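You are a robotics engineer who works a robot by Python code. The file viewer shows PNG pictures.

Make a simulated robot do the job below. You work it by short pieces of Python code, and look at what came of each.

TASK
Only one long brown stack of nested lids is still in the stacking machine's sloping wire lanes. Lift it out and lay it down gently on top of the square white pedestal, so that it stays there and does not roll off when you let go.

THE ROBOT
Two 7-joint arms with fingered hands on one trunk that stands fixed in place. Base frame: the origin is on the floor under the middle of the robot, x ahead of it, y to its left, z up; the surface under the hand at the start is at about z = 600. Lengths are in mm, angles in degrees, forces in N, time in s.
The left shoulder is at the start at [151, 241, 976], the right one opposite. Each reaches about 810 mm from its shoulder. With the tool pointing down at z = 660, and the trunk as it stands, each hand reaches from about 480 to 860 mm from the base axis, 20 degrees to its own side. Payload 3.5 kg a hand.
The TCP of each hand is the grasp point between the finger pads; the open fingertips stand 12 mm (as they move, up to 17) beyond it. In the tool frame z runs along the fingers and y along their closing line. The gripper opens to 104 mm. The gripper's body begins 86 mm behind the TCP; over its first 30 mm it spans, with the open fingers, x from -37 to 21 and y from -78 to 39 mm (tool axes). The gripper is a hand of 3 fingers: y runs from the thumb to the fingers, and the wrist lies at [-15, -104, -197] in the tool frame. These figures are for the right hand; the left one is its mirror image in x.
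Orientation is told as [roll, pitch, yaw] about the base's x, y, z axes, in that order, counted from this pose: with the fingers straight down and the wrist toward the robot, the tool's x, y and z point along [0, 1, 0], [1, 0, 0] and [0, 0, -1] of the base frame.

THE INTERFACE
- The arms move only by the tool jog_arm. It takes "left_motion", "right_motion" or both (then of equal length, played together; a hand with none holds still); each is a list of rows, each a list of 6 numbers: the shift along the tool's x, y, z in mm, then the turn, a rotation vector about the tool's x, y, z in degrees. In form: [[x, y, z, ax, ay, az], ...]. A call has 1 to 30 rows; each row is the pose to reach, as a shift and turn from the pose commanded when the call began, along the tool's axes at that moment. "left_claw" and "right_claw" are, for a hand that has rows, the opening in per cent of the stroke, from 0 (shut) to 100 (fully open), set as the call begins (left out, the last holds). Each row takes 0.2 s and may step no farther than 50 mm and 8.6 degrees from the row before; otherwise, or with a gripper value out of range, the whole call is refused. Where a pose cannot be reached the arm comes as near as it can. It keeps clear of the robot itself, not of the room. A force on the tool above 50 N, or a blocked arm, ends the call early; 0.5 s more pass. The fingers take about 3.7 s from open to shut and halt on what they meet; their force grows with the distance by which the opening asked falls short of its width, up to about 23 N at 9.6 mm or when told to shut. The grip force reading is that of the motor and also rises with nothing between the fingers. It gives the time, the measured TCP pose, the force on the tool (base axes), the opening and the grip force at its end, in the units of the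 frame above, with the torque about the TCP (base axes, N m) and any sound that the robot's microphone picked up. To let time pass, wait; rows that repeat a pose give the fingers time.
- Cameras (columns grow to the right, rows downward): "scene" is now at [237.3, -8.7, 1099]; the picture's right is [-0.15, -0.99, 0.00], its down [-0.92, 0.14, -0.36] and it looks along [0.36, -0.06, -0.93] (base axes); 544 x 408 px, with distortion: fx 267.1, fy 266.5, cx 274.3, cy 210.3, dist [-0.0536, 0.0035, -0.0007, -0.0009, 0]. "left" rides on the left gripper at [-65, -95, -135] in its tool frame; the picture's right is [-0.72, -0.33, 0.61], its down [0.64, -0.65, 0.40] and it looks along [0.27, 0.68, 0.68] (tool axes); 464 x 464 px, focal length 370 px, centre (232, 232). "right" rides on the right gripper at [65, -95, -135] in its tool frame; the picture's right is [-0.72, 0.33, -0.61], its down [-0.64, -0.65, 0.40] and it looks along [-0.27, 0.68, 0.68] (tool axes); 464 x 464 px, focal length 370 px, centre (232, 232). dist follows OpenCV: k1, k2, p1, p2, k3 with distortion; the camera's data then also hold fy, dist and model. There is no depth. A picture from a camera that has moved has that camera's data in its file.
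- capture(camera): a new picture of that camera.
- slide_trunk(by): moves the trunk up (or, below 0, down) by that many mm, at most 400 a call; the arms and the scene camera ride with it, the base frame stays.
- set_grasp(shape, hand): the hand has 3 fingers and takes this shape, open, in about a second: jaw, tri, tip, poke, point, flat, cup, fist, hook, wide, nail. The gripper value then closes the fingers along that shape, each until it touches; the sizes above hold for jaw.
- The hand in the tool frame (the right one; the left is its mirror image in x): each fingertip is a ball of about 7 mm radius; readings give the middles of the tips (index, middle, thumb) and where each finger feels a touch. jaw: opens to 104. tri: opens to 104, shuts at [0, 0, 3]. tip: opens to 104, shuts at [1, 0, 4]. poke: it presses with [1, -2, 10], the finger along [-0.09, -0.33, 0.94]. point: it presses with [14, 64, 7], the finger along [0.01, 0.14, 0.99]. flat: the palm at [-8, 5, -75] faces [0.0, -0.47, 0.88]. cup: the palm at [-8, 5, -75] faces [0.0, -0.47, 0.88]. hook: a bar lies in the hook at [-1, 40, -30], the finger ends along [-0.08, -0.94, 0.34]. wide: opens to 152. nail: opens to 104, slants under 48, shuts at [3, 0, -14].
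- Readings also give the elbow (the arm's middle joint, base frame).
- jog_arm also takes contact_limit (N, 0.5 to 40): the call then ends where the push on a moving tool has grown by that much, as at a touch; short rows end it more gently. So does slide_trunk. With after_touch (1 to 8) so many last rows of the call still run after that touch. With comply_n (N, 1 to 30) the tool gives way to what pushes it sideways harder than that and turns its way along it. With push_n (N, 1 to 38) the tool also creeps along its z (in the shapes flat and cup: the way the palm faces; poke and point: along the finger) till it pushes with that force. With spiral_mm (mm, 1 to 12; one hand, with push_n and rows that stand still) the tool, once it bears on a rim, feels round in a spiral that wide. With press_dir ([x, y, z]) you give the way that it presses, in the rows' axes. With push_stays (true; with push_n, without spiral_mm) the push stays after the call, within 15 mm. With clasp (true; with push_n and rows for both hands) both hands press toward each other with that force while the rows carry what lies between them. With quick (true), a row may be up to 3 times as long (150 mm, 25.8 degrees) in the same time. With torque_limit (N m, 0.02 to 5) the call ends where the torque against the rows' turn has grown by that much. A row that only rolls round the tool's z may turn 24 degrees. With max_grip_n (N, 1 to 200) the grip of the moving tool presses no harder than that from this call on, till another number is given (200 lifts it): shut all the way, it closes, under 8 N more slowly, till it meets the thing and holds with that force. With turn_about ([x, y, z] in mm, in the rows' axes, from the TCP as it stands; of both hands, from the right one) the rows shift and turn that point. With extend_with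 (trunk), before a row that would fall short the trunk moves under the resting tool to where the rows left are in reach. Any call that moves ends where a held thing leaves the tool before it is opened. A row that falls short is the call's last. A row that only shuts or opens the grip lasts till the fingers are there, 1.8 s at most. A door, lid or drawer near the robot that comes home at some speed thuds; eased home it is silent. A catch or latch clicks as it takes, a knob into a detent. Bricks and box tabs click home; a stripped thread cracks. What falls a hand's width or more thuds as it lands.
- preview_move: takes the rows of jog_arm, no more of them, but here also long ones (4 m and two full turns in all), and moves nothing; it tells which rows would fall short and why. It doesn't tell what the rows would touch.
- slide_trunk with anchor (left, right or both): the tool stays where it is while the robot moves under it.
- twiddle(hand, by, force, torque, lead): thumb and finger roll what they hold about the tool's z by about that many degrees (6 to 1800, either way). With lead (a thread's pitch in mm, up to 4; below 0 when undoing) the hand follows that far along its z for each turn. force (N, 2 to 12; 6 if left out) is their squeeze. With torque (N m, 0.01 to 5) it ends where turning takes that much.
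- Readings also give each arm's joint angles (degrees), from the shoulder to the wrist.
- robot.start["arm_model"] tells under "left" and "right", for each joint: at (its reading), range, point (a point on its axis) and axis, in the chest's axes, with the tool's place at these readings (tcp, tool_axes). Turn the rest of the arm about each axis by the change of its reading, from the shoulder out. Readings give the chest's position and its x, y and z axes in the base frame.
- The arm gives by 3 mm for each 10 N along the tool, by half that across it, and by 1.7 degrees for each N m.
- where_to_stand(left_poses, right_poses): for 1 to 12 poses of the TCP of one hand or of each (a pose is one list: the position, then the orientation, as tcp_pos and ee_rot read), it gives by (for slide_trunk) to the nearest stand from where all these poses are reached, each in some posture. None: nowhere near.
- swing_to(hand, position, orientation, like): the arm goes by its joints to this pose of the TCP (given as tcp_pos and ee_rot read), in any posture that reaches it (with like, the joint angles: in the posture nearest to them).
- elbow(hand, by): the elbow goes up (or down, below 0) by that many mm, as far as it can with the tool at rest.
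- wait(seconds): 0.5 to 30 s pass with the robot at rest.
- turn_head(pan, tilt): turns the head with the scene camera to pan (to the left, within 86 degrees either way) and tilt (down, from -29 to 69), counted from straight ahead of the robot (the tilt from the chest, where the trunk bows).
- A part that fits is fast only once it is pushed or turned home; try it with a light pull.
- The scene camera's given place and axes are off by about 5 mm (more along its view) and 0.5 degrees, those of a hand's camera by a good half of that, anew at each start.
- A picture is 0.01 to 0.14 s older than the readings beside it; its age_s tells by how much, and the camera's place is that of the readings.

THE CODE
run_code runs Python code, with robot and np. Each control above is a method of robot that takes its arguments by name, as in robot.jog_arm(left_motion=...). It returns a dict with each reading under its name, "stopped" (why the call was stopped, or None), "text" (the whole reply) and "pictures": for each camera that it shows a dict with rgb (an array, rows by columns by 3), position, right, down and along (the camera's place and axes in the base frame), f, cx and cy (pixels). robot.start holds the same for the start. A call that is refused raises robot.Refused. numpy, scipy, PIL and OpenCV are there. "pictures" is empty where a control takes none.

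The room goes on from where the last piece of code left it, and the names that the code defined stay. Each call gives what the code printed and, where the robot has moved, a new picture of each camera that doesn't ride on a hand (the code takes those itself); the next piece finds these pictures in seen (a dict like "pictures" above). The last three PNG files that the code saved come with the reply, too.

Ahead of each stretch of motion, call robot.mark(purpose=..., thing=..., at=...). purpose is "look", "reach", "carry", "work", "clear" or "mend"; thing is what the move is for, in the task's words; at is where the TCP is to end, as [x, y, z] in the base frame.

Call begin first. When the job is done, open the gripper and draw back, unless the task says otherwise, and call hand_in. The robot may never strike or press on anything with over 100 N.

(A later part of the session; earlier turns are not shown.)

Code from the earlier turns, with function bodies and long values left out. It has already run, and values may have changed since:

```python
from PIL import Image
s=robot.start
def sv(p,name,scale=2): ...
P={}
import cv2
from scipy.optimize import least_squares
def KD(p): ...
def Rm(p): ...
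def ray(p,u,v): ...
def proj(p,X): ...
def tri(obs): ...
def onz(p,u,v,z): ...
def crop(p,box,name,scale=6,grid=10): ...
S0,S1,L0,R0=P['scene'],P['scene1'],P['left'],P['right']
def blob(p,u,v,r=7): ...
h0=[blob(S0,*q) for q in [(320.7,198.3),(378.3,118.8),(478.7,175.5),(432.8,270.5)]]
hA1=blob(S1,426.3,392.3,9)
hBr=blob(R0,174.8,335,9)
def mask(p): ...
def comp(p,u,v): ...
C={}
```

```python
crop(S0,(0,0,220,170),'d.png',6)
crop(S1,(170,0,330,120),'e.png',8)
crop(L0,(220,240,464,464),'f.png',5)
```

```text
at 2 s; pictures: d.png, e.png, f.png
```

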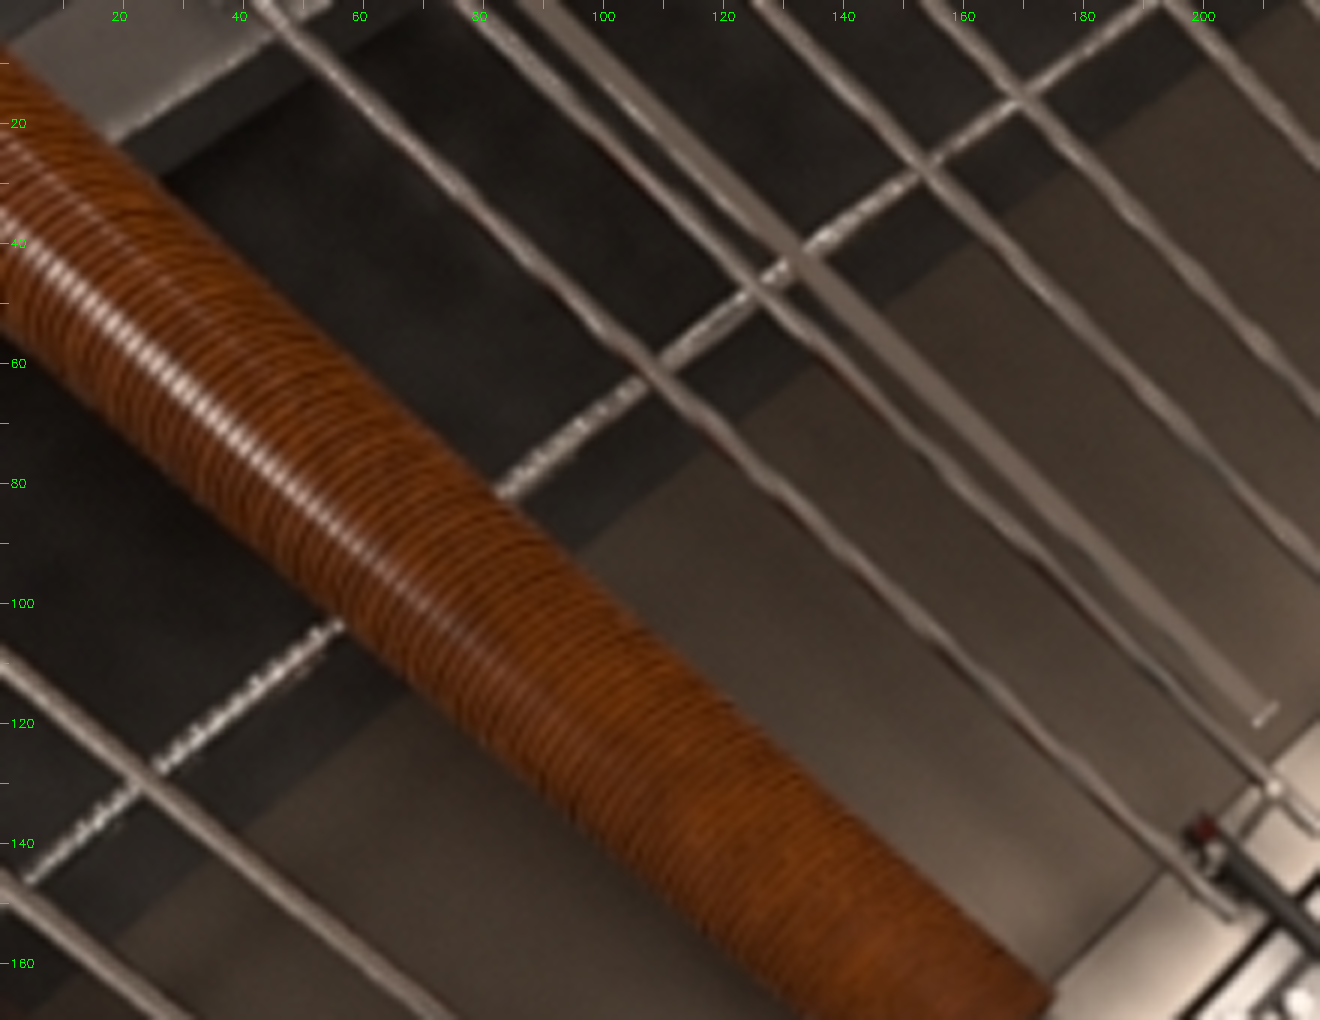

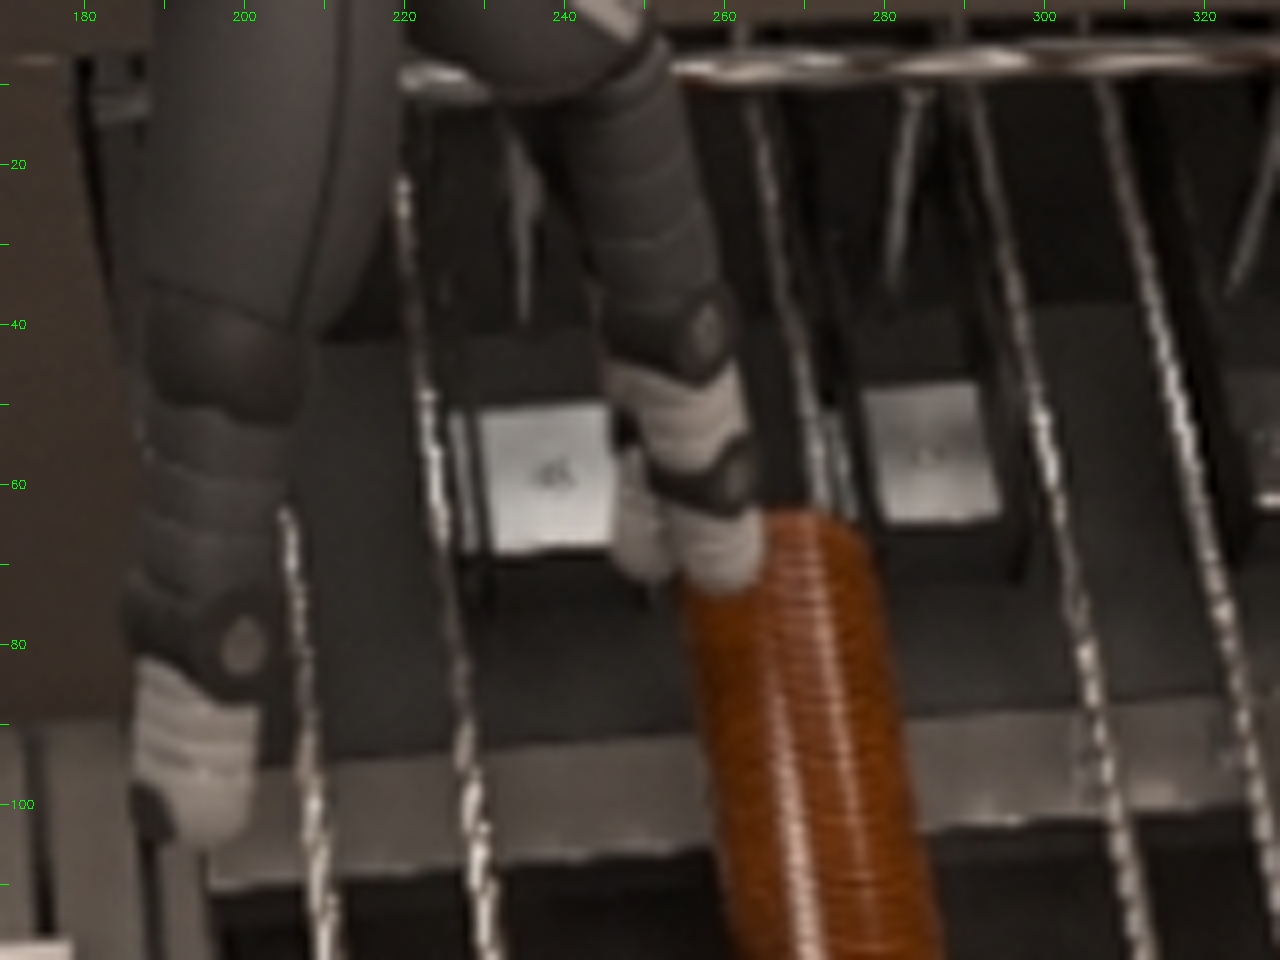

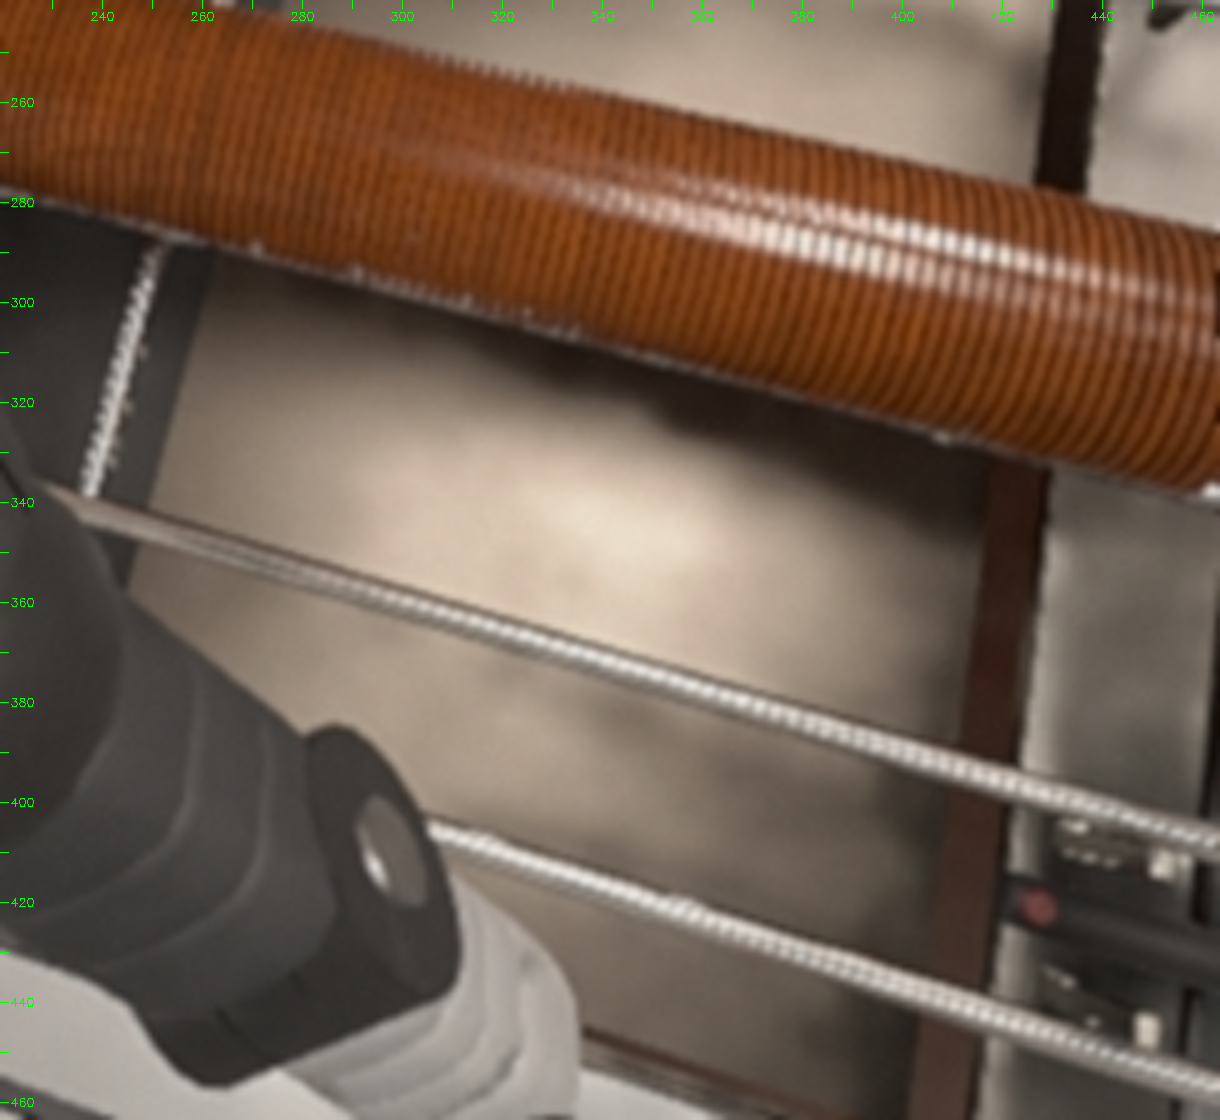

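```python
from scipy.spatial.transform import Rotation as Rot
def corr(p,e):
    R=Rm(p); q=dict(p)
    q['position']=np.array(p['position'])+R.T@e[:3]
    R2=Rot.from_rotvec(np.radians(e[3:6])).as_matrix()@R
    q['right'],q['down'],q['along']=R2; return q
views={'S0':(S0,0),'S1':(S1,0),'L0':(L0,1),'R0':(R0,2)}
cross={'S1':{'1b':(236.5,161.9),'3a':(319.7,153.1),'3b':(338.3,150.9),'4a':(367.7,148.7),'4b':(385.3,146.5),'5a':(412.3,144.3),'5b':(429.1,142.5),'6a':(454.1,140.1)},
'L0':{'3a':(274.7,201.1),'3b':(283.1,173.1),'4a':(295.1,129.1),'4b':(302.1,104.1),'5a':(312.9,66.3),'5b':(318.9,43.5),'6a':(327.5,10.3),'1b':(236.7,340.9)},
'R0':{'4b':(82,5.7),'5a':(129,25.5),'5b':(154.8,36),'6a':(190.8,50)},
'S0':{'1b':(24.2,129.8),'3a':(108.5,61.3),'3b':(125.7,47.5),'4a':(154,27.8),'4b':(169.3,15.8)}}
ends={'S0':{'1a':(122,240),'1b':(140.2,221),'2a':(165.2,193.7),'2b':(181.2,177),'3a':(205.2,152.2),'3b':(219.7,137.5),'4a':(240.5,116),'4b':(252.7,103),'5b':(282.7,73.2)},
'S1':{'1a':(228.7,278.5),'1b':(251.2,274),'2a':(285.7,269.2),'2b':(307,265.7),'3a':(340.2,260.5),'3b':(360,256.7),'4a':(390.7,252.2),'4b':(409.2,248.7),'5b':(455.2,240.7)},
'R0':{'4a':(42,176.7),'4b':(75.7,179.7),'5a':(121.7,183.7),'5b':(147,185.5),'6a':(182.2,188.7),'6b':(201.5,190.2)}}
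reds={'S0':{4:(234.5,103.2),5:(265.7,73.3),3:(200.1,137.6),1:(119,220.7)},'S1':{4:(392.2,238),5:(438.2,231),3:(343.5,245.5),1:(238.8,261)},
'R0':{4:(56,157.7),5:(129.5,166.3),6:(187,173.5)},'L0':{4:(458.9,148.7),3:(450.1,226.3),1:(427.1,420.9)}}
holes={'S0':{i:h0[i] for i in range(4)},'S1':{0:hA1},'R0':{1:hBr}}
# stack outline points (sub-pixel read off the zooms)
sil={'S0':[(0,7),(26.2,29.5),(83.3,83),(175,164.8),(0,54),(56.7,104.2),(132,168.5)],
'S1':[(278.7,72),(283.7,103),(293.3,155.5),(309.7,251),(255.3,78),(258.2,104),(266.7,158.5),(281,252)],
'L0':[(264,240.5),(345,259),(426,276.5),(252,284.7),(340,306.5),(408,324.5),(234,233)]}
def wl(k,pitch,gap): return (int(k[0])-2)*pitch+(-gap/2 if k[1]=='a' else gap/2)
def frame(x):
    O=x[18:21]; yaw,sl=np.radians(x[21:23])
    t=np.array([np.cos(yaw)*np.cos(sl),np.sin(yaw)*np.cos(sl),np.sin(sl)]); s=np.array([np.sin(yaw),-np.cos(yaw),0]); n=np.cross(s,t)
    return O,t,s,n
def linedist(p,uv,A,dv):
    o,d=ray(p,*uv); c=np.cross(d,dv); c/=np.linalg.norm(c)
    # range to closest approach
    M=np.array([d,-dv]).T; k=np.linalg.lstsq(M,A-o,rcond=None)[0][0]
    return (A-o)@c,k
R00=np.array([[0,1,0],[1,0,0],[0,0,-1.]]).T
tipsL=[np.array([490,286.8,990.5])+R00@np.array(q) for q in s['left_fingertips']] if isinstance(s,dict) else None
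tipR=np.array([446.2,-180.2,984.0])+R00@np.array(robot.start['right_fingertips'][2])
extra=[]
def res(x):
    V={k:corr(p,x[6*i:6*i+6]) for k,(p,i) in views.items()}
    O,t,s_,n=frame(x); pitch,gap,tc,hc,tr,hr,hs,rad,px,py,pz,pyaw,ph=x[23:36]
    r=[]
    for v,D in cross.items():
        for k,uv in D.items():
            e,kk=linedist(V[v],uv,O+s_*wl(k,pitch,gap),t); r.append(e/kk*V[v]['f']/.5)
            e,kk=linedist(V[v],uv,O+t*tc+n*hc,s_); r.append(e/kk*V[v]['f']/.7)
    for v,D in ends.items():
        for k,uv in D.items(): r+=list((proj(V[v],O+s_*wl(k,pitch,gap))[0]-uv)/.8)
    for v,D in reds.items():
        for k,uv in D.items(): r+=list((proj(V[v],O+s_*(k-2)*pitch+t*tr+n*hr)[0]-uv)/.6)
    for v,D in holes.items():
        for k,uv in D.items():
            a=np.radians(pyaw-90*k); r+=list((proj(V[v],[px+ph*np.cos(a),py+ph*np.sin(a),pz])[0]-uv)/.4)
    for v,D in sil.items():
        for uv in D:
            e,kk=linedist(V[v],uv,O+n*hs,t); r.append((abs(e)-rad)/kk*V[v]['f']/.8)
    r+=list((proj(V['S1'],tipsL[0])[0]-(259.7,68.4))/2.5); r+=list((proj(V['S1'],tipsL[2])[0]-(193.9,98.5))/2.5)
    r+=list((proj(V['S0'],tipR)[0]-(477,41))/3)
    for f in extra: r+=f(V,x)
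    r+=list(x[0:6]/[3,3,5,.35,.35,.35])+list(x[6:12]/[2,2,3,.2,.2,.2])+list(x[12:18]/[2,2,3,.2,.2,.2])
    return np.array(r)
x0=np.r_[np.zeros(18),550,200,560,45,15,130,50,270,-7,30,0,25,30,450,-300,600,90,150]
sol=least_squares(res,x0,loss='soft_l1',x_scale='jac'); X=sol.x
np.set_printoptions(precision=2,suppress=True,linewidth=150)
sd=np.sqrt(np.diag(np.linalg.inv(sol.jac.T@sol.jac)))
print(X[:18].reshape(3,6)); 
for nme,a,b in zip('Ox Oy Oz yaw slope pitch gap tc hc tr hr hs rad px py pz pyaw ph'.split(),X[18:],sd[18:]): print(nme,round(a,2),round(b,2))
rr=res(X); print(np.sqrt((rr**2).mean()),rr)
```

```text
[[  1.49   3.05 -10.34   0.24   0.12   0.15]
 [  0.21  -0.69   0.02  -0.12   0.04   0.14]
 [  0.32   1.23   1.31   0.17  -0.08   0.14]]
Ox 558.69 3.58
Oy 194.25 1.98
Oz 515.24 6.32
yaw 45.05 0.16
slope 30.67 0.29
pitch 146.52 1.44
gap 56.41 0.76
tc 323.0 3.58
hc -45.28 4.99
tr 36.94 0.71
hr -25.45 1.4
hs 30.18 2.69
rad 34.99 0.6
px 429.55 2.77
py -308.52 4.0
pz 616.39 6.67
pyaw 90.19 0.17
ph 175.17 2.11
0.48861242045859116 [ 0.09  0.01 -0.32  0.07 -0.09  0.49 -0.29 -0.48 -0.37  0.14  0.21 -0.35 -0.39 -0.09  0.06  0.01  0.05  0.74  1.44 -0.18 -0.35 -0.    0.11 -0.14
  0.21 -0.6  -0.5  -0.24  0.2   0.41  0.03 -0.   -0.2   1.22  0.11  0.11 -0.12 -0.15 -0.05  0.19  0.07 -0.67 -0.75 -0.05  0.23  0.4  -0.14 -0.78
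  0.48 -0.27 -0.35  0.37 -1.32  0.96  0.56  0.14  0.25  0.4   0.04  0.45 -0.46  0.64  0.11  0.28  0.54  0.56  0.52 -0.09  0.2  -1.22 -0.17  0.21
  0.08 -0.46 -0.05 -0.24 -0.42 -0.29 -0.2   0.41 -0.02 -0.31  0.14  0.17 -0.07  0.39  0.88 -0.03  0.18 -0.26  0.04 -0.39 -0.22  0.02 -0.02 -0.22
  0.42 -0.01  0.45  0.16 -0.09 -0.4   0.05  0.14 -0.67 -0.11  0.37  0.06 -1.17 -0.27  0.94  0.11 -0.3   0.6  -0.37 -0.11  0.29  0.3  -0.22 -0.3
  0.02  0.18 -0.28 -0.21  0.43 -0.54 -0.04 -0.43 -0.1  -0.05  0.12  0.05  0.15 -0.35 -0.54  0.18  0.01  0.25  0.41  1.23 -0.01  0.03 -0.3   0.36
  0.48 -0.31 -0.9  -0.46 -0.42  0.09  1.34  1.19  1.1  -0.34 -0.48  0.5  -0.13 -1.15 -0.59  0.5   0.09  0.18  0.38  0.29  0.04 -0.65  0.5   1.02
 -2.07  0.68  0.35  0.43  0.1  -0.35  0.01 -0.58  0.2   0.7   0.16  0.61  0.44  0.83 -0.41  0.7 ]
at 2 s; pictures: none, as the robot has not moved
```

```python
V={k:corr(p,X[6*i:6*i+6]) for k,(p,i) in views.items()}
O,t,s_,n=frame(X); hs,rad=X[29],X[30]
A0=O+n*hs
def ring(tt,N=72): 
    a=np.linspace(0,2*np.pi,N); return A0+t*tt+rad*(np.outer(np.cos(a),s_)+np.outer(np.sin(a),n))
for tt in [10,20,30,40]:
    q=proj(V['S1'],ring(tt)); print(tt,q[0],q[18],q[36],q[54], proj(V['S0'],ring(tt))[[0,18,36]].ravel())
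for tt in range(520,660,20):
    q=proj(V['S1'],ring(tt)); print(tt,q[0],q[18],q[:,1].min())
for uv in [(275,202),(366,88),(518,171),(305,200.5),(374.5,107),(492,174),(440.5,289.5),(473,283),(400,297),(300,170),(340,121),(420,112),(480,147),(330,249)]:
    print(uv,onz(V['S0'],*uv,X[33]))
def over(p,curves,name,scale=3,box=None):
    im=cv2.resize(np.asarray(p['rgb']).astype('uint8'),None,fx=scale,fy=scale,interpolation=cv2.INTER_CUBIC).copy()
    for c in curves:
        c=np.atleast_2d(c); c=c[(c-p['position'])@np.array(p['along'])>20]
        if len(c)==0: continue
        q=((proj(p,c)+.5)*scale).round().astype(np.int32)
        if len(q)==1: cv2.circle(im,tuple(int(i) for i in q[0]),4,(0,255,255),1)
        else: cv2.polylines(im,[q],False,(0,255,0),1)
    if box: im=im[box[1]*scale:box[3]*scale,box[0]*scale:box[2]*scale]
    Image.fromarray(im).save(name)
over(V['S1'],[ring(25),ring(580)],'a.png',4,(200,30,380,300))
over(V['L0'],[ring(25),ring(580)],'b.png',2)
```

```text
10 [311.41 261.17] [300.06 263.31] [283.97 265.41] [296.37 263.18] [181.22 170.68 171.7  179.44 160.66 192.03]
20 [310.74 257.19] [299.38 259.08] [283.36 261.38] [295.76 259.37] [177.95 167.78 168.16 176.38 157.21 189.14]
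30 [310.07 253.23] [298.7  254.88] [282.75 257.37] [295.16 255.57] [174.66 164.86 164.59 173.29 153.74 186.22]
40 [309.4  249.29] [298.02 250.69] [282.15 253.37] [294.55 251.79] [171.34 161.92 161.   170.18 150.25 183.29]
520 [280.6  82.8] [269.17  75.39] 75.33493848079735
540 [279.54  76.86] [268.13  69.2 ] 69.14854224275433
560 [278.5   70.99] [267.11  63.1 ] 63.04841981972399
580 [277.47  65.2 ] [266.1   57.08] 57.033879847129384
600 [276.45  59.49] [265.1   51.15] 51.1041937241437
620 [275.44  53.85] [264.11  45.3 ] 45.258598383776274
640 [274.45  48.29] [263.14  39.53] 39.49629894407758
(275, 202) [434.44 -41.16 616.39]
(366, 88) [ 700.06 -307.07  616.39]
(518, 171) [ 427.26 -581.37  616.39]
(305, 200.5) [ 428.6  -100.96  616.39]
(374.5, 107) [ 639.6  -310.13  616.39]
(492, 174) [ 428.83 -516.12  616.39]
(440.5, 289.5) [ 219.05 -311.68  616.39]
(473, 283) [ 219.3  -377.48  616.39]
(400, 297) [ 219.28 -233.44  616.39]
(300, 170) [ 498.53 -104.    616.39]
(340, 121) [ 610.78 -218.57  616.39]
(420, 112) [ 610.98 -414.67  616.39]
(480, 147) [ 498.11 -519.4   616.39]
(330, 249) [ 324.38 -128.48  616.39]
at 2 s; pictures: a.png, b.png
```

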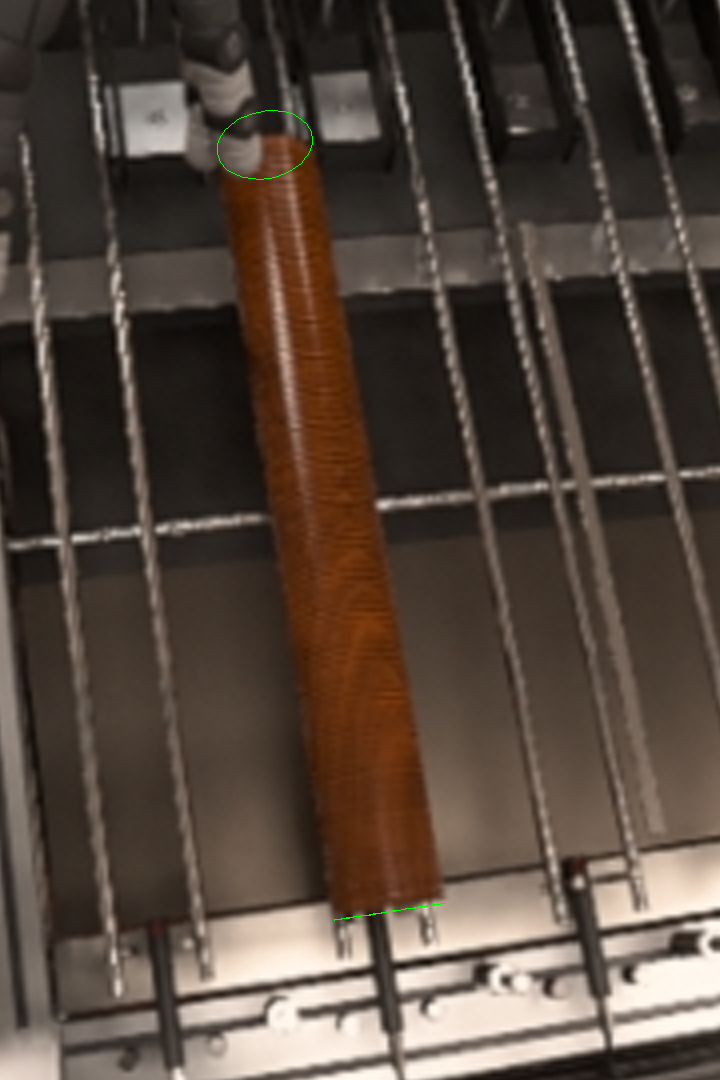

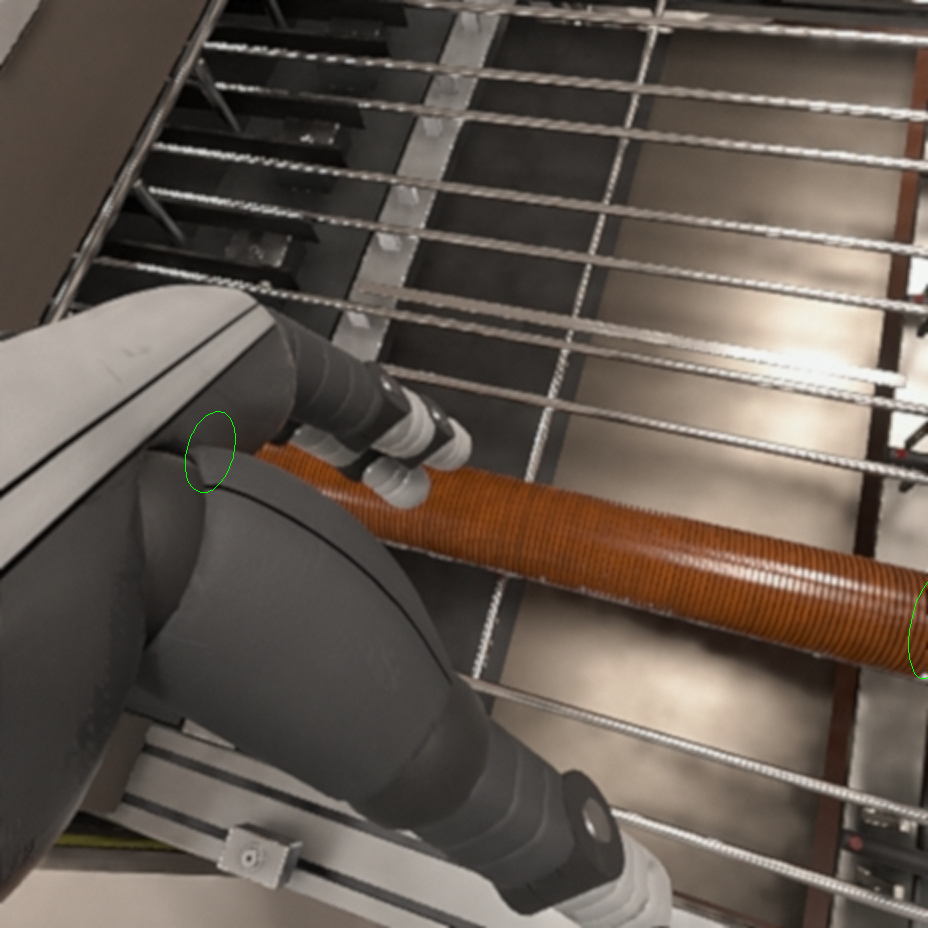

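```python
def R_of(rpy): return Rot.from_euler('xyz',rpy,degrees=True).as_matrix()@R00
def rpy_of(R): return Rot.from_matrix(R@R00.T).as_euler('xyz',degrees=True)
Cc=A0+t*293
Rg=np.array([t,s_,-n]).T; print(np.linalg.det(Rg),Cc,rpy_of(Rg))
G=Cc-n*5
def pose(p,R): return [float(a) for a in p]+[float(a) for a in rpy_of(R)]
def rows(p0,R0_,poses):
    return [[float(a) for a in np.r_[R0_.T@(np.array(p)-p0),Rot.from_matrix(R0_.T@R).as_rotvec(degrees=True)]] for p,R in poses]
Pp=np.array([430,-308,646.])
for yaw in (-45,-60,-90,-20):
    r=robot.where_to_stand(left_poses=[pose(G,Rg),pose(G+n*100,Rg),pose(Pp,R_of([0,0,yaw])),pose(Pp+[0,0,80],R_of([0,0,yaw]))])
    print(yaw,r['text'])
pL=np.array([490,286.8,990.5]);RL=R_of([0,0,.1])
Rp=R_of([0,0,-45])
r=robot.preview_move(left_motion=rows(pL,RL,[(G+n*110,Rg),(G,Rg),(G+n*90,Rg),([560,20,780],R_of([10,0,-45])),(Pp+[0,0,70],Rp),(Pp,Rp)]))
print(r['text'])
```

```text
1.0 [725.86 361.72 690.66] [ 30.67   0.   -44.95]
-45 by: None
-60 by: None
-90 by: None
-20 by: None
left hand would fall short: row 5, 6 (row 5: joint 2 at its end (1 is at the shoulder); short by 44.0 mm and 1.0 degrees; no clear posture reaches the last pose from here; it does with the tool turned by [-15.0, 0.0, 0.0] degrees about the base axes; with extend_with the robot looks for a place from which the rows are in reach)
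left fingertips at the last pose, as now bent (base frame): [[465.0, -353.0, 642.0], [478.0, -342.0, 641.0], [387.0, -266.0, 643.0]]
at 2 s; pictures: scene
```

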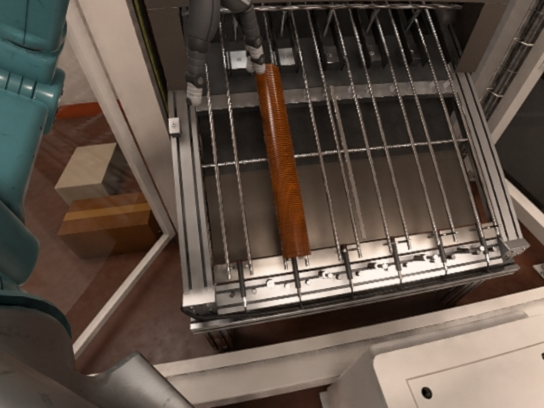

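```python
AM=robot.start['arm_model']
CH=(np.array([133.1,-0.4,982.4]),np.array([[0.9295,0,-0.3689],[0,1,0],[0.3689,0,0.9295]]).T)
def fk(side,q,ch=None):
    ch=ch or CH; m=AM[side]; R=np.eye(3);T=np.zeros(3);pts=[]
    for i in range(7):
        a=np.array(m['axis'][i]);p=np.array(m['point'][i]); pts.append(R@p+T)
        Ri=Rot.from_rotvec(a/np.linalg.norm(a)*np.radians(q[i]-m['at'][i])).as_matrix()
        T=R@(p-Ri@p)+T; R=R@Ri
    return ch[0]+ch[1]@(R@np.array(m['tcp'])+T), ch[1]@R@np.array(m['tool_axes']).T, np.array([ch[0]+ch[1]@p for p in pts])
def ik(side,p,R,q0,w=.02,ch=None):
    rg=np.array(AM[side]['range']); q0=np.clip(q0,rg[:,0]+.01,rg[:,1]-.01)
    def f(q):
        a,b,_=fk(side,q,ch); return np.r_[a-p,5*Rot.from_matrix(b@R.T).as_rotvec(degrees=True),w*(q-q0)]
    so=least_squares(f,q0,bounds=(rg[:,0],rg[:,1])); return so.x,np.linalg.norm(so.fun[:6])
th=np.array([t[0],t[1],0]);th/=np.linalg.norm(th)
def Rplace(yaw,lean): return R_of([0,0,yaw])@Rot.from_euler('x',-lean,degrees=True).as_matrix()
print(Rplace(-45,10)[:,2])
for yaw,lean,a,b in [(-45,0,0,50),(-45,0,30,40),(-45,10,0,0),(-45,10,0,30),(-45,10,15,30),(-45,15,0,0),(-45,15,0,30),(-60,0,0,0),(-60,10,0,0),(-60,10,0,20),(-75,0,0,0),(-75,10,0,0),(-90,0,0,0),(-90,10,0,0),(-110,10,0,0),(-135,0,0,0),(-135,10,0,0),(-135,10,30,0)]:
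    Pq=Pp+th*a-s_*b; Rq=Rplace(yaw,lean)
    r=robot.preview_move(left_motion=rows(pL,RL,[(G+n*110,Rg),(G,Rg),(G+n*90,Rg),([570,20,770],R_of([10,0,(yaw-45)/2])),(Pq+[0,0,50],Rq),(Pq,Rq)]))
    print(yaw,lean,a,b,'|',r['text'].split('\n')[0][:260])
```

```text
[ 0.12 -0.12 -0.98]
-45 0 0 50 | left hand would fall short: row 5, 6 (row 5: joint 2 at its end (1 is at the shoulder); short by 13.0 mm and 0.0 degrees; no clear posture reaches the last pose from here; it does with the tool turned by [-11.0, -11.0, 0.0] degrees about the base axes; with ex
-45 0 30 40 | every row is in reach
-45 10 0 0 | left hand would fall short: row 5, 6 (row 5: joint 2 at its end (1 is at the shoulder); short by 20.0 mm and 1.0 degrees; no clear posture reaches the last pose from here; it does with the tool turned by [-11.0, -11.0, 0.0] degrees about the base axes; with ex
-45 10 0 30 | every row is in reach
-45 10 15 30 | every row is in reach
-45 15 0 0 | left hand would fall short: row 5, 6 (row 5: joint 2 at its end (1 is at the shoulder); short by 8.0 mm and 0.0 degrees; no clear posture reaches the last pose from here; it does with the tool turned by [-11.0, -11.0, 0.0] degrees about the base axes; with ext
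-45 15 0 30 | every row is in reach
-60 0 0 0 | left hand would fall short: row 5, 6 (row 5: joint 2 at its end (1 is at the shoulder); short by 26.0 mm and 1.0 degrees; no clear posture reaches the last pose from here; it does with the tool turned by [-13.0, -7.0, 0.0] degrees about the base axes; with ext
-60 10 0 0 | every row is in reach
-60 10 0 20 | every row is in reach
-75 0 0 0 | left hand would fall short: row 5, 6 (row 5: joint 2 at its end (1 is at the shoulder); short by 18.0 mm and 1.0 degrees; no clear posture reaches the last pose from here; it does with the tool turned by [-8.0, -13.0, 0.0] degrees about the base axes; with ext
-75 10 0 0 | every row is in reach
-90 0 0 0 | left hand would fall short: row 5, 6 (row 5: joint 2 at its end (1 is at the shoulder); short by 20.0 mm and 2.0 degrees; no clear posture reaches the last pose from here; it does with the tool turned by [-11.0, -11.0, 0.0] degrees about the base axes; with ex
-90 10 0 0 | every row is in reach
-110 10 0 0 | left hand would fall short: row 5, 6 (row 5: joint 2 at its end (1 is at the shoulder); short by 11.0 mm and 1.0 degrees; no clear posture reaches the last pose from here; it does with the tool turned by [-5.0, -14.0, 3.0] degrees about the base axes; with ext
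-135 0 0 0 | left hand would fall short: row 5, 6 (row 5: joint 2 at its end (1 is at the shoulder); short by 74.0 mm and 10.0 degrees; no clear posture reaches the last pose from here; it does with the tool turned by [-21.0, -21.0, 0.0] degrees about the base axes; with e
-135 10 0 0 | left hand would fall short: row 5, 6 (row 5: joint 2 at its end (1 is at the shoulder); short by 64.0 mm and 8.0 degrees; no clear posture reaches the last pose from here; it does with the tool turned by [-21.0, -21.0, 5.0] degrees about the base axes; with ex
-135 10 30 0 | left hand would fall short: row 5, 6 (row 5: joint 2 at its end (1 is at the shoulder); short by 53.0 mm and 8.0 degrees; no clear posture reaches the last pose from here; it does with the tool turned by [-21.0, -21.0, 5.0] degrees about the base axes; with ex
at 2 s; pictures: scene
```

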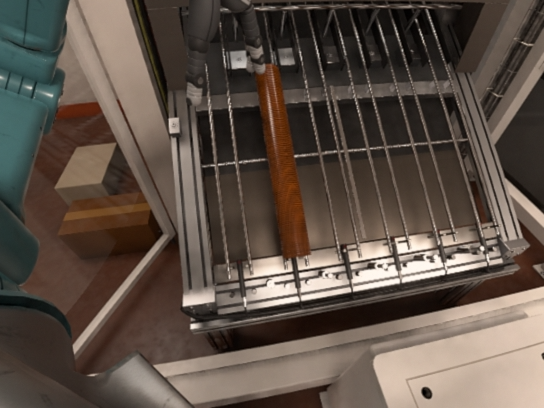

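```python
from scipy.spatial.transform import Slerp
def interp(p0,R0_,p1,R1,N,ease=False):
    sl=Slerp([0,1],Rot.from_matrix([R0_,R1])); out=[]
    for i in range(1,N+1):
        u=i/N
        if ease: u=u*u*(3-2*u)
        out.append((np.array(p0)*(1-u)+np.array(p1)*u,sl(u).as_matrix()))
    return out
Pq=Pp-s_*25+th*5; Rq=Rplace(-60,8)
way=[(pL,RL),(G+n*110,Rg),(G,Rg),(G+n*90,Rg),(np.array([570,20,760]),R_of([10,0,-52])),(Pq+[0,0,50],Rq),(Pq,Rq),(Pq+[0,0,120],Rq)]
q=np.array(AM['left']['at']); _,_,ptsR=fk('right',AM['right']['at']); print(ptsR)
for a,b in zip(way[:-1],way[1:]):
    for p_,R_ in interp(*a,*b,4):
        q,e=ik('left',p_,R_,q); pts=fk('left',q)[2]
    print(p_,q.round(),round(e,1),'elbow',pts[3].round(),'wrist',pts[5].round())
```

```text
[[ 151.69 -173.9   975.02]
 [ 151.69 -240.9   975.02]
 [ 212.59 -306.    990.77]
 [ 366.42 -441.8  1048.17]
 [ 373.61 -365.8  1102.34]
 [ 342.11 -195.8  1179.4 ]
 [ 375.21 -195.8  1135.38]]
[688.02 323.81 780.97] [ 84.  58. -56. 101.  55. -61. -14.] 0.0 elbow [320. 482. 904.] wrist [552. 336. 958.]
[727.66 363.53 686.36] [ 77.  53. -59.  83.  56. -45. -25.] 0.0 elbow [327. 465. 873.] wrist [592. 375. 864.]
[695.23 331.03 763.77] [ 82.  57. -56.  99.  55. -58. -16.] 0.0 elbow [320. 480. 899.] wrist [559. 343. 941.]
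[570.  20. 760.] [ 85.  24. -63. 112.  49. -82.  20.] 0.0 elbow [413. 341. 860.] wrist [490.  90. 957.]
[ 415.84 -286.8   696.  ] [ 75. -21. -81.  84.  25. -70.  38.] 0.0 elbow [372. 107. 816.] wrist [ 363. -166.  877.]
[ 415.84 -286.8   646.  ] [ 71. -20. -85.  80.  22. -63.  38.] 0.0 elbow [361. 112. 797.] wrist [ 363. -166.  827.]
[ 415.84 -286.8   766.  ] [ 83. -23. -75.  88.  32. -77.  39.] 0.0 elbow [389.  97. 854.] wrist [ 363. -166.  947.]
at 2 s; pictures: none, as the robot has not moved
```

```python
def st(r,side='left'): return np.array(r[side+'_tcp_pos']),R_of(r[side+'_ee_rot'])
def show(r,side='left'):
    print('stopped',r['stopped'],'clock',r['clock'])
    for k in ['tcp_pos','ee_rot','ft_force','torque','width','grasp_force','fingertips','joint angles','elbow']: print(' ',k,r.get(side+'_'+k))
    for l in r['text'].split('\n'):
        if not l.startswith(('left_','right_','clock','trunk travel','chest axes','head')) or 'touch' in l: print(' ',l)
pre=G+n*80
robot.mark(purpose="reach",thing="brown stack of lids",at=[float(a) for a in G])
r=robot.jog_arm(left_motion=rows(pL,RL,interp(pL,RL,pre,Rg,13,True)),left_claw=100)
show(r); r_pre=r; cmd=(pre.copy(),Rg.copy())
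L1=robot.capture(camera='left')['pictures']['left']; S2=robot.capture(camera='scene')['pictures']['scene']
print(L1['position'],L1['age_s'],S2['position'],S2['along'])
def sil_lines(p):
    d=np.array(p['position'])-A0; d-=t*(d@t); D=np.linalg.norm(d); d/=D; e=np.cross(t,d); c=rad/D; out=[]
    for sg in(1,-1):
        off=rad*(c*d+sg*np.sqrt(1-c*c)*e); out.append(np.array([A0+off+t*u for u in np.linspace(27,559,40)]))
    return out
wires=[np.array([O+s_*wl(f'{i}{c}',X[23],X[24])+t*u for u in np.linspace(0,750,40)]) for i in range(1,7) for c in 'ab']
pc=corr(L1,X[6:12])
sv(L1,'a.png',2)
over(pc,sil_lines(pc)+[ring(27),ring(293),ring(559)]+wires,'b.png',2)
```

```text
stopped None clock 4.6
  tcp_pos [699.2, 334.3, 753.4]
  ee_rot [30.7, 0.3, -45.1]
  ft_force [0.3, -0.2, -0.3]
  torque [0.04, -0.01, -0.02]
  width 103.7
  grasp_force 0.1
  fingertips [[-5.7, 57.5, 2.8], [11.0, 59.5, 3.7], [0.1, -58.7, 2.6]]
  joint angles [83.9, 57.4, -60.6, 97.0, 54.9, -55.1, -15.1]
  elbow [320.1, 480.7, 903.3]
  left joints allow a turn about the tool's z of: [150.0, -220.0]
  chest position: [132.8, -0.1, 984.5]
[544.1 311.2 836.6] 0.039 [ 246.9   46.6 1124.9] [ 0.55  0.38 -0.74]
at 5 s; pictures: scene, a.png, b.png
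```

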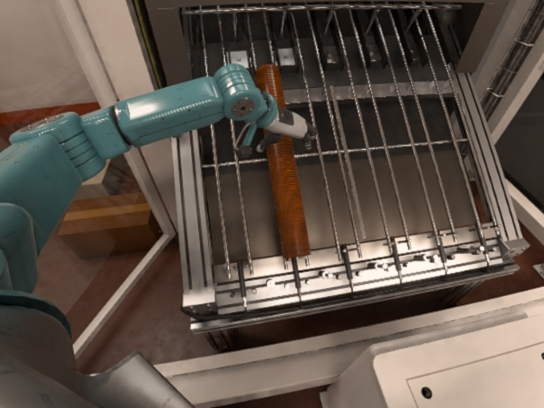

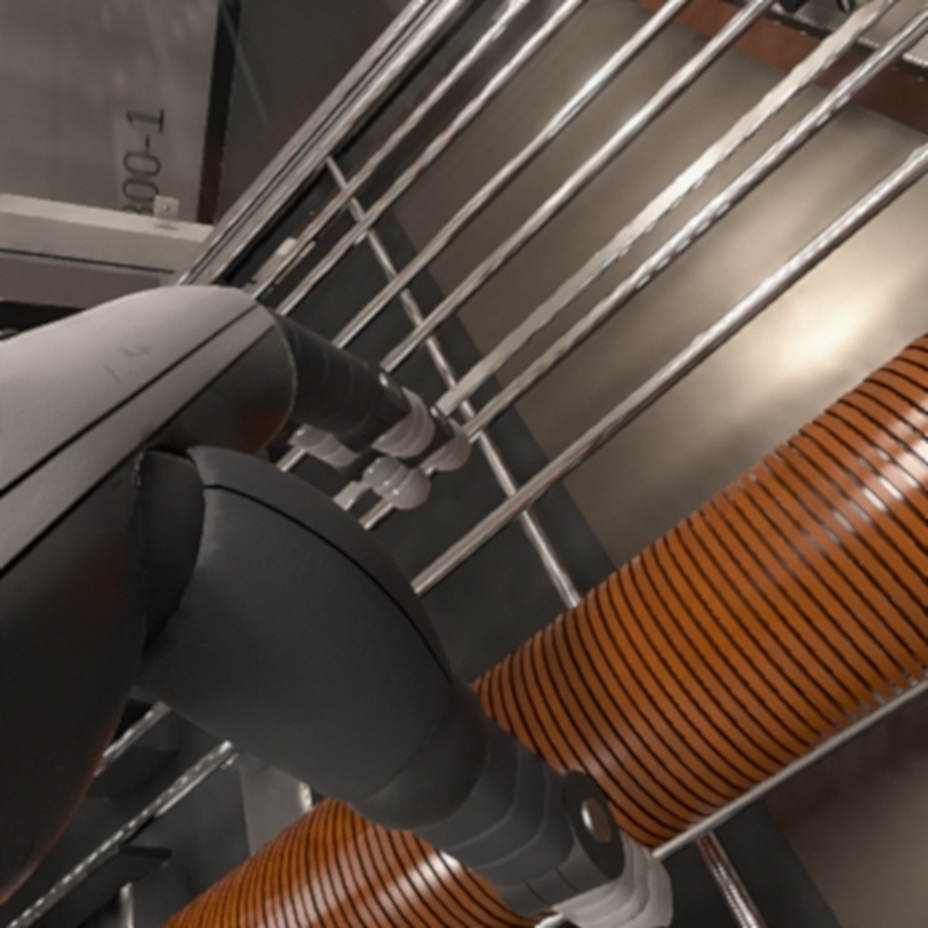

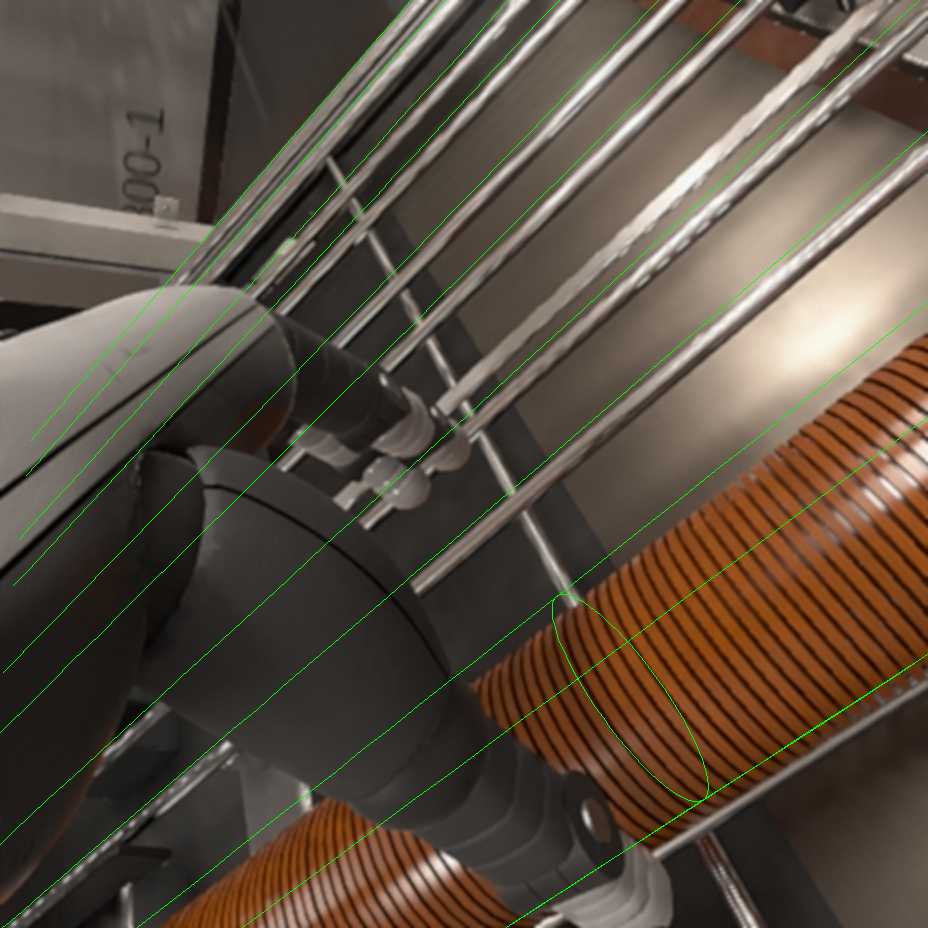

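```python
views['L1']=(L1,1); views['S2']=(S2,0)
h=lambda u,v:(u/2-.25,v/2-.25)
cross['L1']={'3a':h(519,502),'3b':h(477,423),'4a':h(424,330),'4b':h(401,283),'5a':h(364,224),'5b':h(348,191)}
sil['L1']=[h(*a) for a in [(927,333),(800,431),(690,515),(582,599),(475,681),(320,802),(168,919),(927,673),(800,757),(670,840)]]
onw={'2a':[h(927,686),h(800,768),h(665,851)],'3a':[h(927,155),h(420,586)],'3b':[h(927,19)],'4a':[h(765,0)],'4b':[h(680,0)]}
def ex1(V,x):
    O,t,s_,n=frame(x); r=[]
    for k,D in onw.items():
        for uv in D:
            e,kk=linedist(V['L1'],uv,O+s_*wl(k,x[23],x[24]),t); r.append(e/kk*370/.8)
    r.append((np.hypot(x[29],x[24]/2)-x[30]-4)/1.5)
    return r
extra=[ex1]
sol=least_squares(res,X,loss='soft_l1',x_scale='jac'); X=sol.x
sd=np.sqrt(np.diag(np.linalg.inv(sol.jac.T@sol.jac)))
print(X[:18].reshape(3,6))
for nme,a,b in zip('Ox Oy Oz yaw slope pitch gap tc hc tr hr hs rad px py pz pyaw ph'.split(),X[18:],sd[18:]): print(nme,round(a,2),round(b,2))
rr=res(X); print(np.sqrt((rr**2).mean()),np.abs(rr).max())
V={k:corr(p,X[6*i:6*i+6]) for k,(p,i) in views.items()}
O,t,s_,n=frame(X); hs,rad=X[29],X[30]; A0=O+n*hs
tt=np.arange(0,700,.5)
t0=tt[np.argmin([abs(proj(V['S1'],ring(u))[18,1]-255.7) for u in tt])]; t1=tt[np.argmin([abs(proj(V['S1'],ring(u))[:,1].min()-63.2) for u in tt])]
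print(t0,t1,t1-t0); Cc=A0+t*(t0+t1)/2; print(Cc, 'in tool frame',st(r_pre)[1].T@(Cc-st(r_pre)[0]))
wires=[np.array([O+s_*wl(f'{i}{c}',X[23],X[24])+t*u for u in np.linspace(0,750,40)]) for i in range(1,7) for c in 'ab']
over(V['L1'],sil_lines(V['L1'])+[ring((t0+t1)/2)]+wires,'b.png',2)
pp,RR=st(r_pre)
over(V['S2'],[ring(t0),ring(t1),ring((t0+t1)/2)]+[pp+RR@np.array(a) for a in r_pre['left_fingertips']],'a.png',5,(200,40,380,280))
```

```text
[[ 1.27  3.02 -8.45  0.22  0.22  0.26]
 [-2.62  0.7   3.55 -0.04  0.11  0.26]
 [ 0.16  0.61  3.93  0.08 -0.06  0.17]]
Ox 563.65 1.3
Oy 198.49 0.93
Oz 505.16 2.65
yaw 45.24 0.14
slope 30.97 0.18
pitch 148.51 0.47
gap 57.62 0.5
tc 327.27 1.68
hc -47.7 4.73
tr 37.4 0.64
hr -25.13 1.16
hs 32.61 1.14
rad 35.0 0.35
px 433.35 2.09
py -310.64 3.31
pz 609.3 5.58
pyaw 90.3 0.17
ph 176.97 1.74
0.6463405225266444 3.01110643718737
29.0 564.0 535.0
[730.85 367.1  685.69] in tool frame [ 4.61 -0.54 81.49]
at 5 s; pictures: b.png, a.png
```

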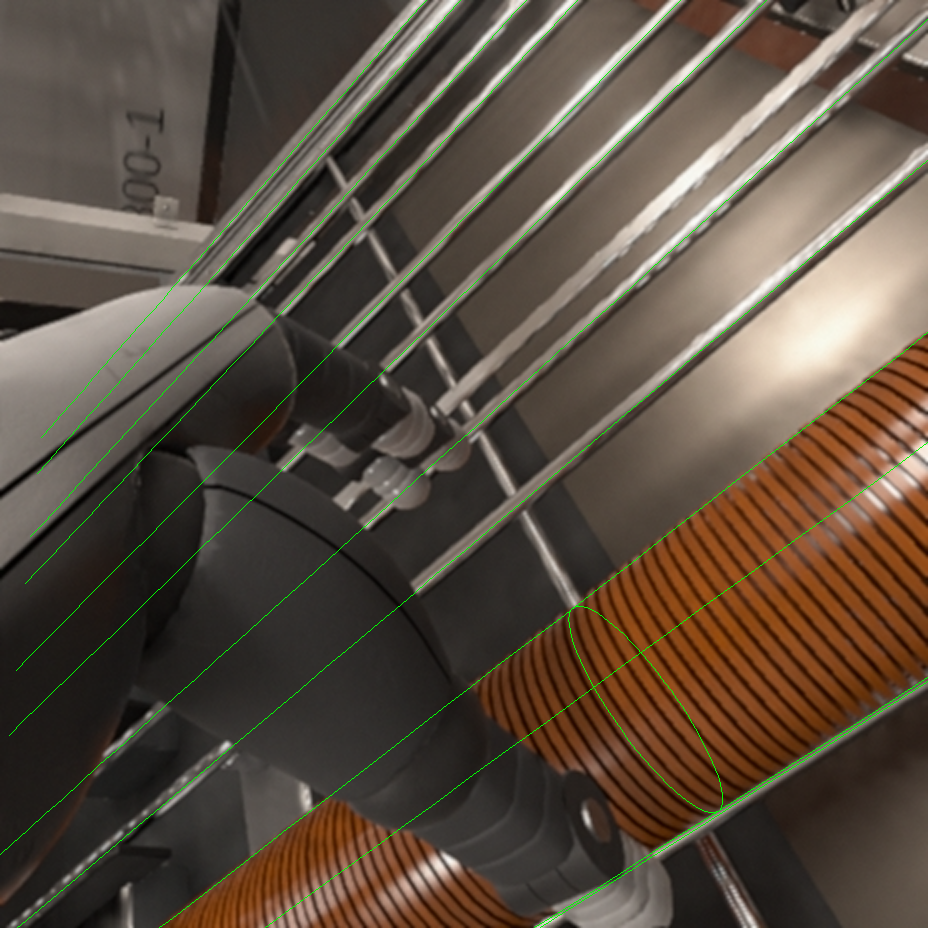

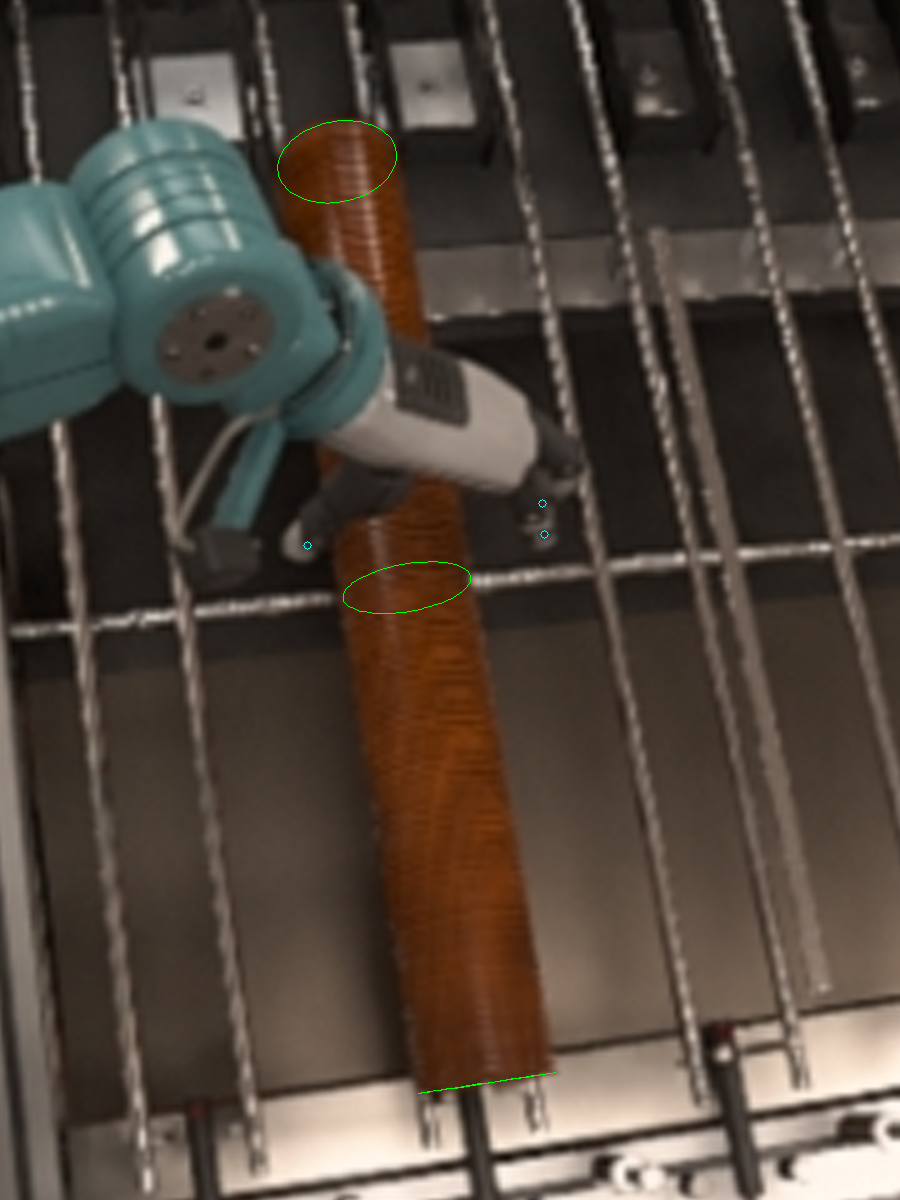

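```python
onw.pop('2a')
tips1=[pp+RR@np.array(a) for a in r_pre['left_fingertips']]
print(proj(L1,tips1)*2,proj(V['L1'],tips1)*2)
def ex2(V,x):
    r=list((proj(V['S2'],tips1[2])[0]-(259.5,148.7))/1.)+list((proj(V['S2'],tips1[0])[0]-(308.2,146.5))/1.)
    r+=list((proj(V['L1'],tips1[0])[0]-h(448,448))/2.)+list((proj(V['L1'],tips1[1])[0]-h(406,486))/2.)
    return r
extra=[ex1,ex2]
sol=least_squares(res,X,loss='soft_l1',x_scale='jac'); X=sol.x
sd=np.sqrt(np.diag(np.linalg.inv(sol.jac.T@sol.jac)))
print(X[:18].reshape(3,6))
for nme,a,b in zip('Ox Oy Oz yaw slope pitch gap tc hc tr hr hs rad px py pz pyaw ph'.split(),X[18:],sd[18:]): print(nme,round(a,2),round(b,2))
rr=res(X); print(np.sqrt((rr**2).mean()),np.abs(rr).max(),rr[-70:])
V={k:corr(p,X[6*i:6*i+6]) for k,(p,i) in views.items()}
O,t,s_,n=frame(X); hs,rad=X[29],X[30]; A0=O+n*hs
t0=tt[np.argmin([abs(proj(V['S1'],ring(u))[18,1]-255.7) for u in tt])]; t1=tt[np.argmin([abs(proj(V['S1'],ring(u))[:,1].min()-63.2) for u in tt])]
print(t0,t1,t1-t0); Cc=A0+t*(t0+t1)/2; print(Cc, 'in tool frame',RR.T@(Cc-pp))
wires=[np.array([O+s_*wl(f'{i}{c}',X[23],X[24])+t*u for u in np.linspace(0,750,40)]) for i in range(1,7) for c in 'ab']
over(V['L1'],sil_lines(V['L1'])+[ring((t0+t1)/2)]+wires+tips1,'b.png',2)
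```

```text
[[437.73 449.85]
 [397.75 483.02]
 [604.88 876.61]] [[448.06 447.6 ]
 [407.02 481.22]
 [623.07 885.43]]
[[ 1.3   2.94 -8.8   0.27  0.11  0.14]
 [-2.41  0.17  2.59 -0.12  0.09  0.16]
 [ 0.56  1.18  4.13  0.21 -0.14  0.1 ]]
Ox 564.62 1.14
Oy 197.61 0.77
Oz 503.29 1.94
yaw 45.07 0.13
slope 30.93 0.18
pitch 148.93 0.46
gap 57.41 0.5
tc 328.74 1.64
hc -49.23 4.42
tr 37.36 0.64
hr -25.01 1.15
hs 30.15 1.22
rad 35.72 0.35
px 432.4 2.02
py -312.33 3.19
pz 608.67 5.29
pyaw 90.17 0.15
ph 177.37 1.69
0.539797931794449 1.7604064488343671 [ 0.38  1.2  -0.04  0.04 -0.44  0.23  0.37 -0.34 -0.9  -0.42 -0.31 -0.07  1.17  1.    0.89 -0.51 -0.49  0.62 -0.09 -1.23 -0.75  0.27 -0.48 -0.33
  0.22  0.08  0.5   0.09  0.38 -1.01  0.19  0.29  0.08 -0.09  0.24  0.05  0.62 -1.1  -0.48  0.49  0.27  0.46  0.19  1.28  0.74 -0.38 -0.49 -0.38
 -0.12  0.76  0.19 -0.37  0.43  0.98 -1.76  0.76  0.32  0.39 -1.21  0.08  0.86 -0.58  0.44  0.81  0.28  0.59  1.38  1.06 -0.72  0.49]
29.0 567.5 538.5
[734.36 367.76 682.45] in tool frame [ 5.5   1.49 85.78]
at 5 s; pictures: b.png
```

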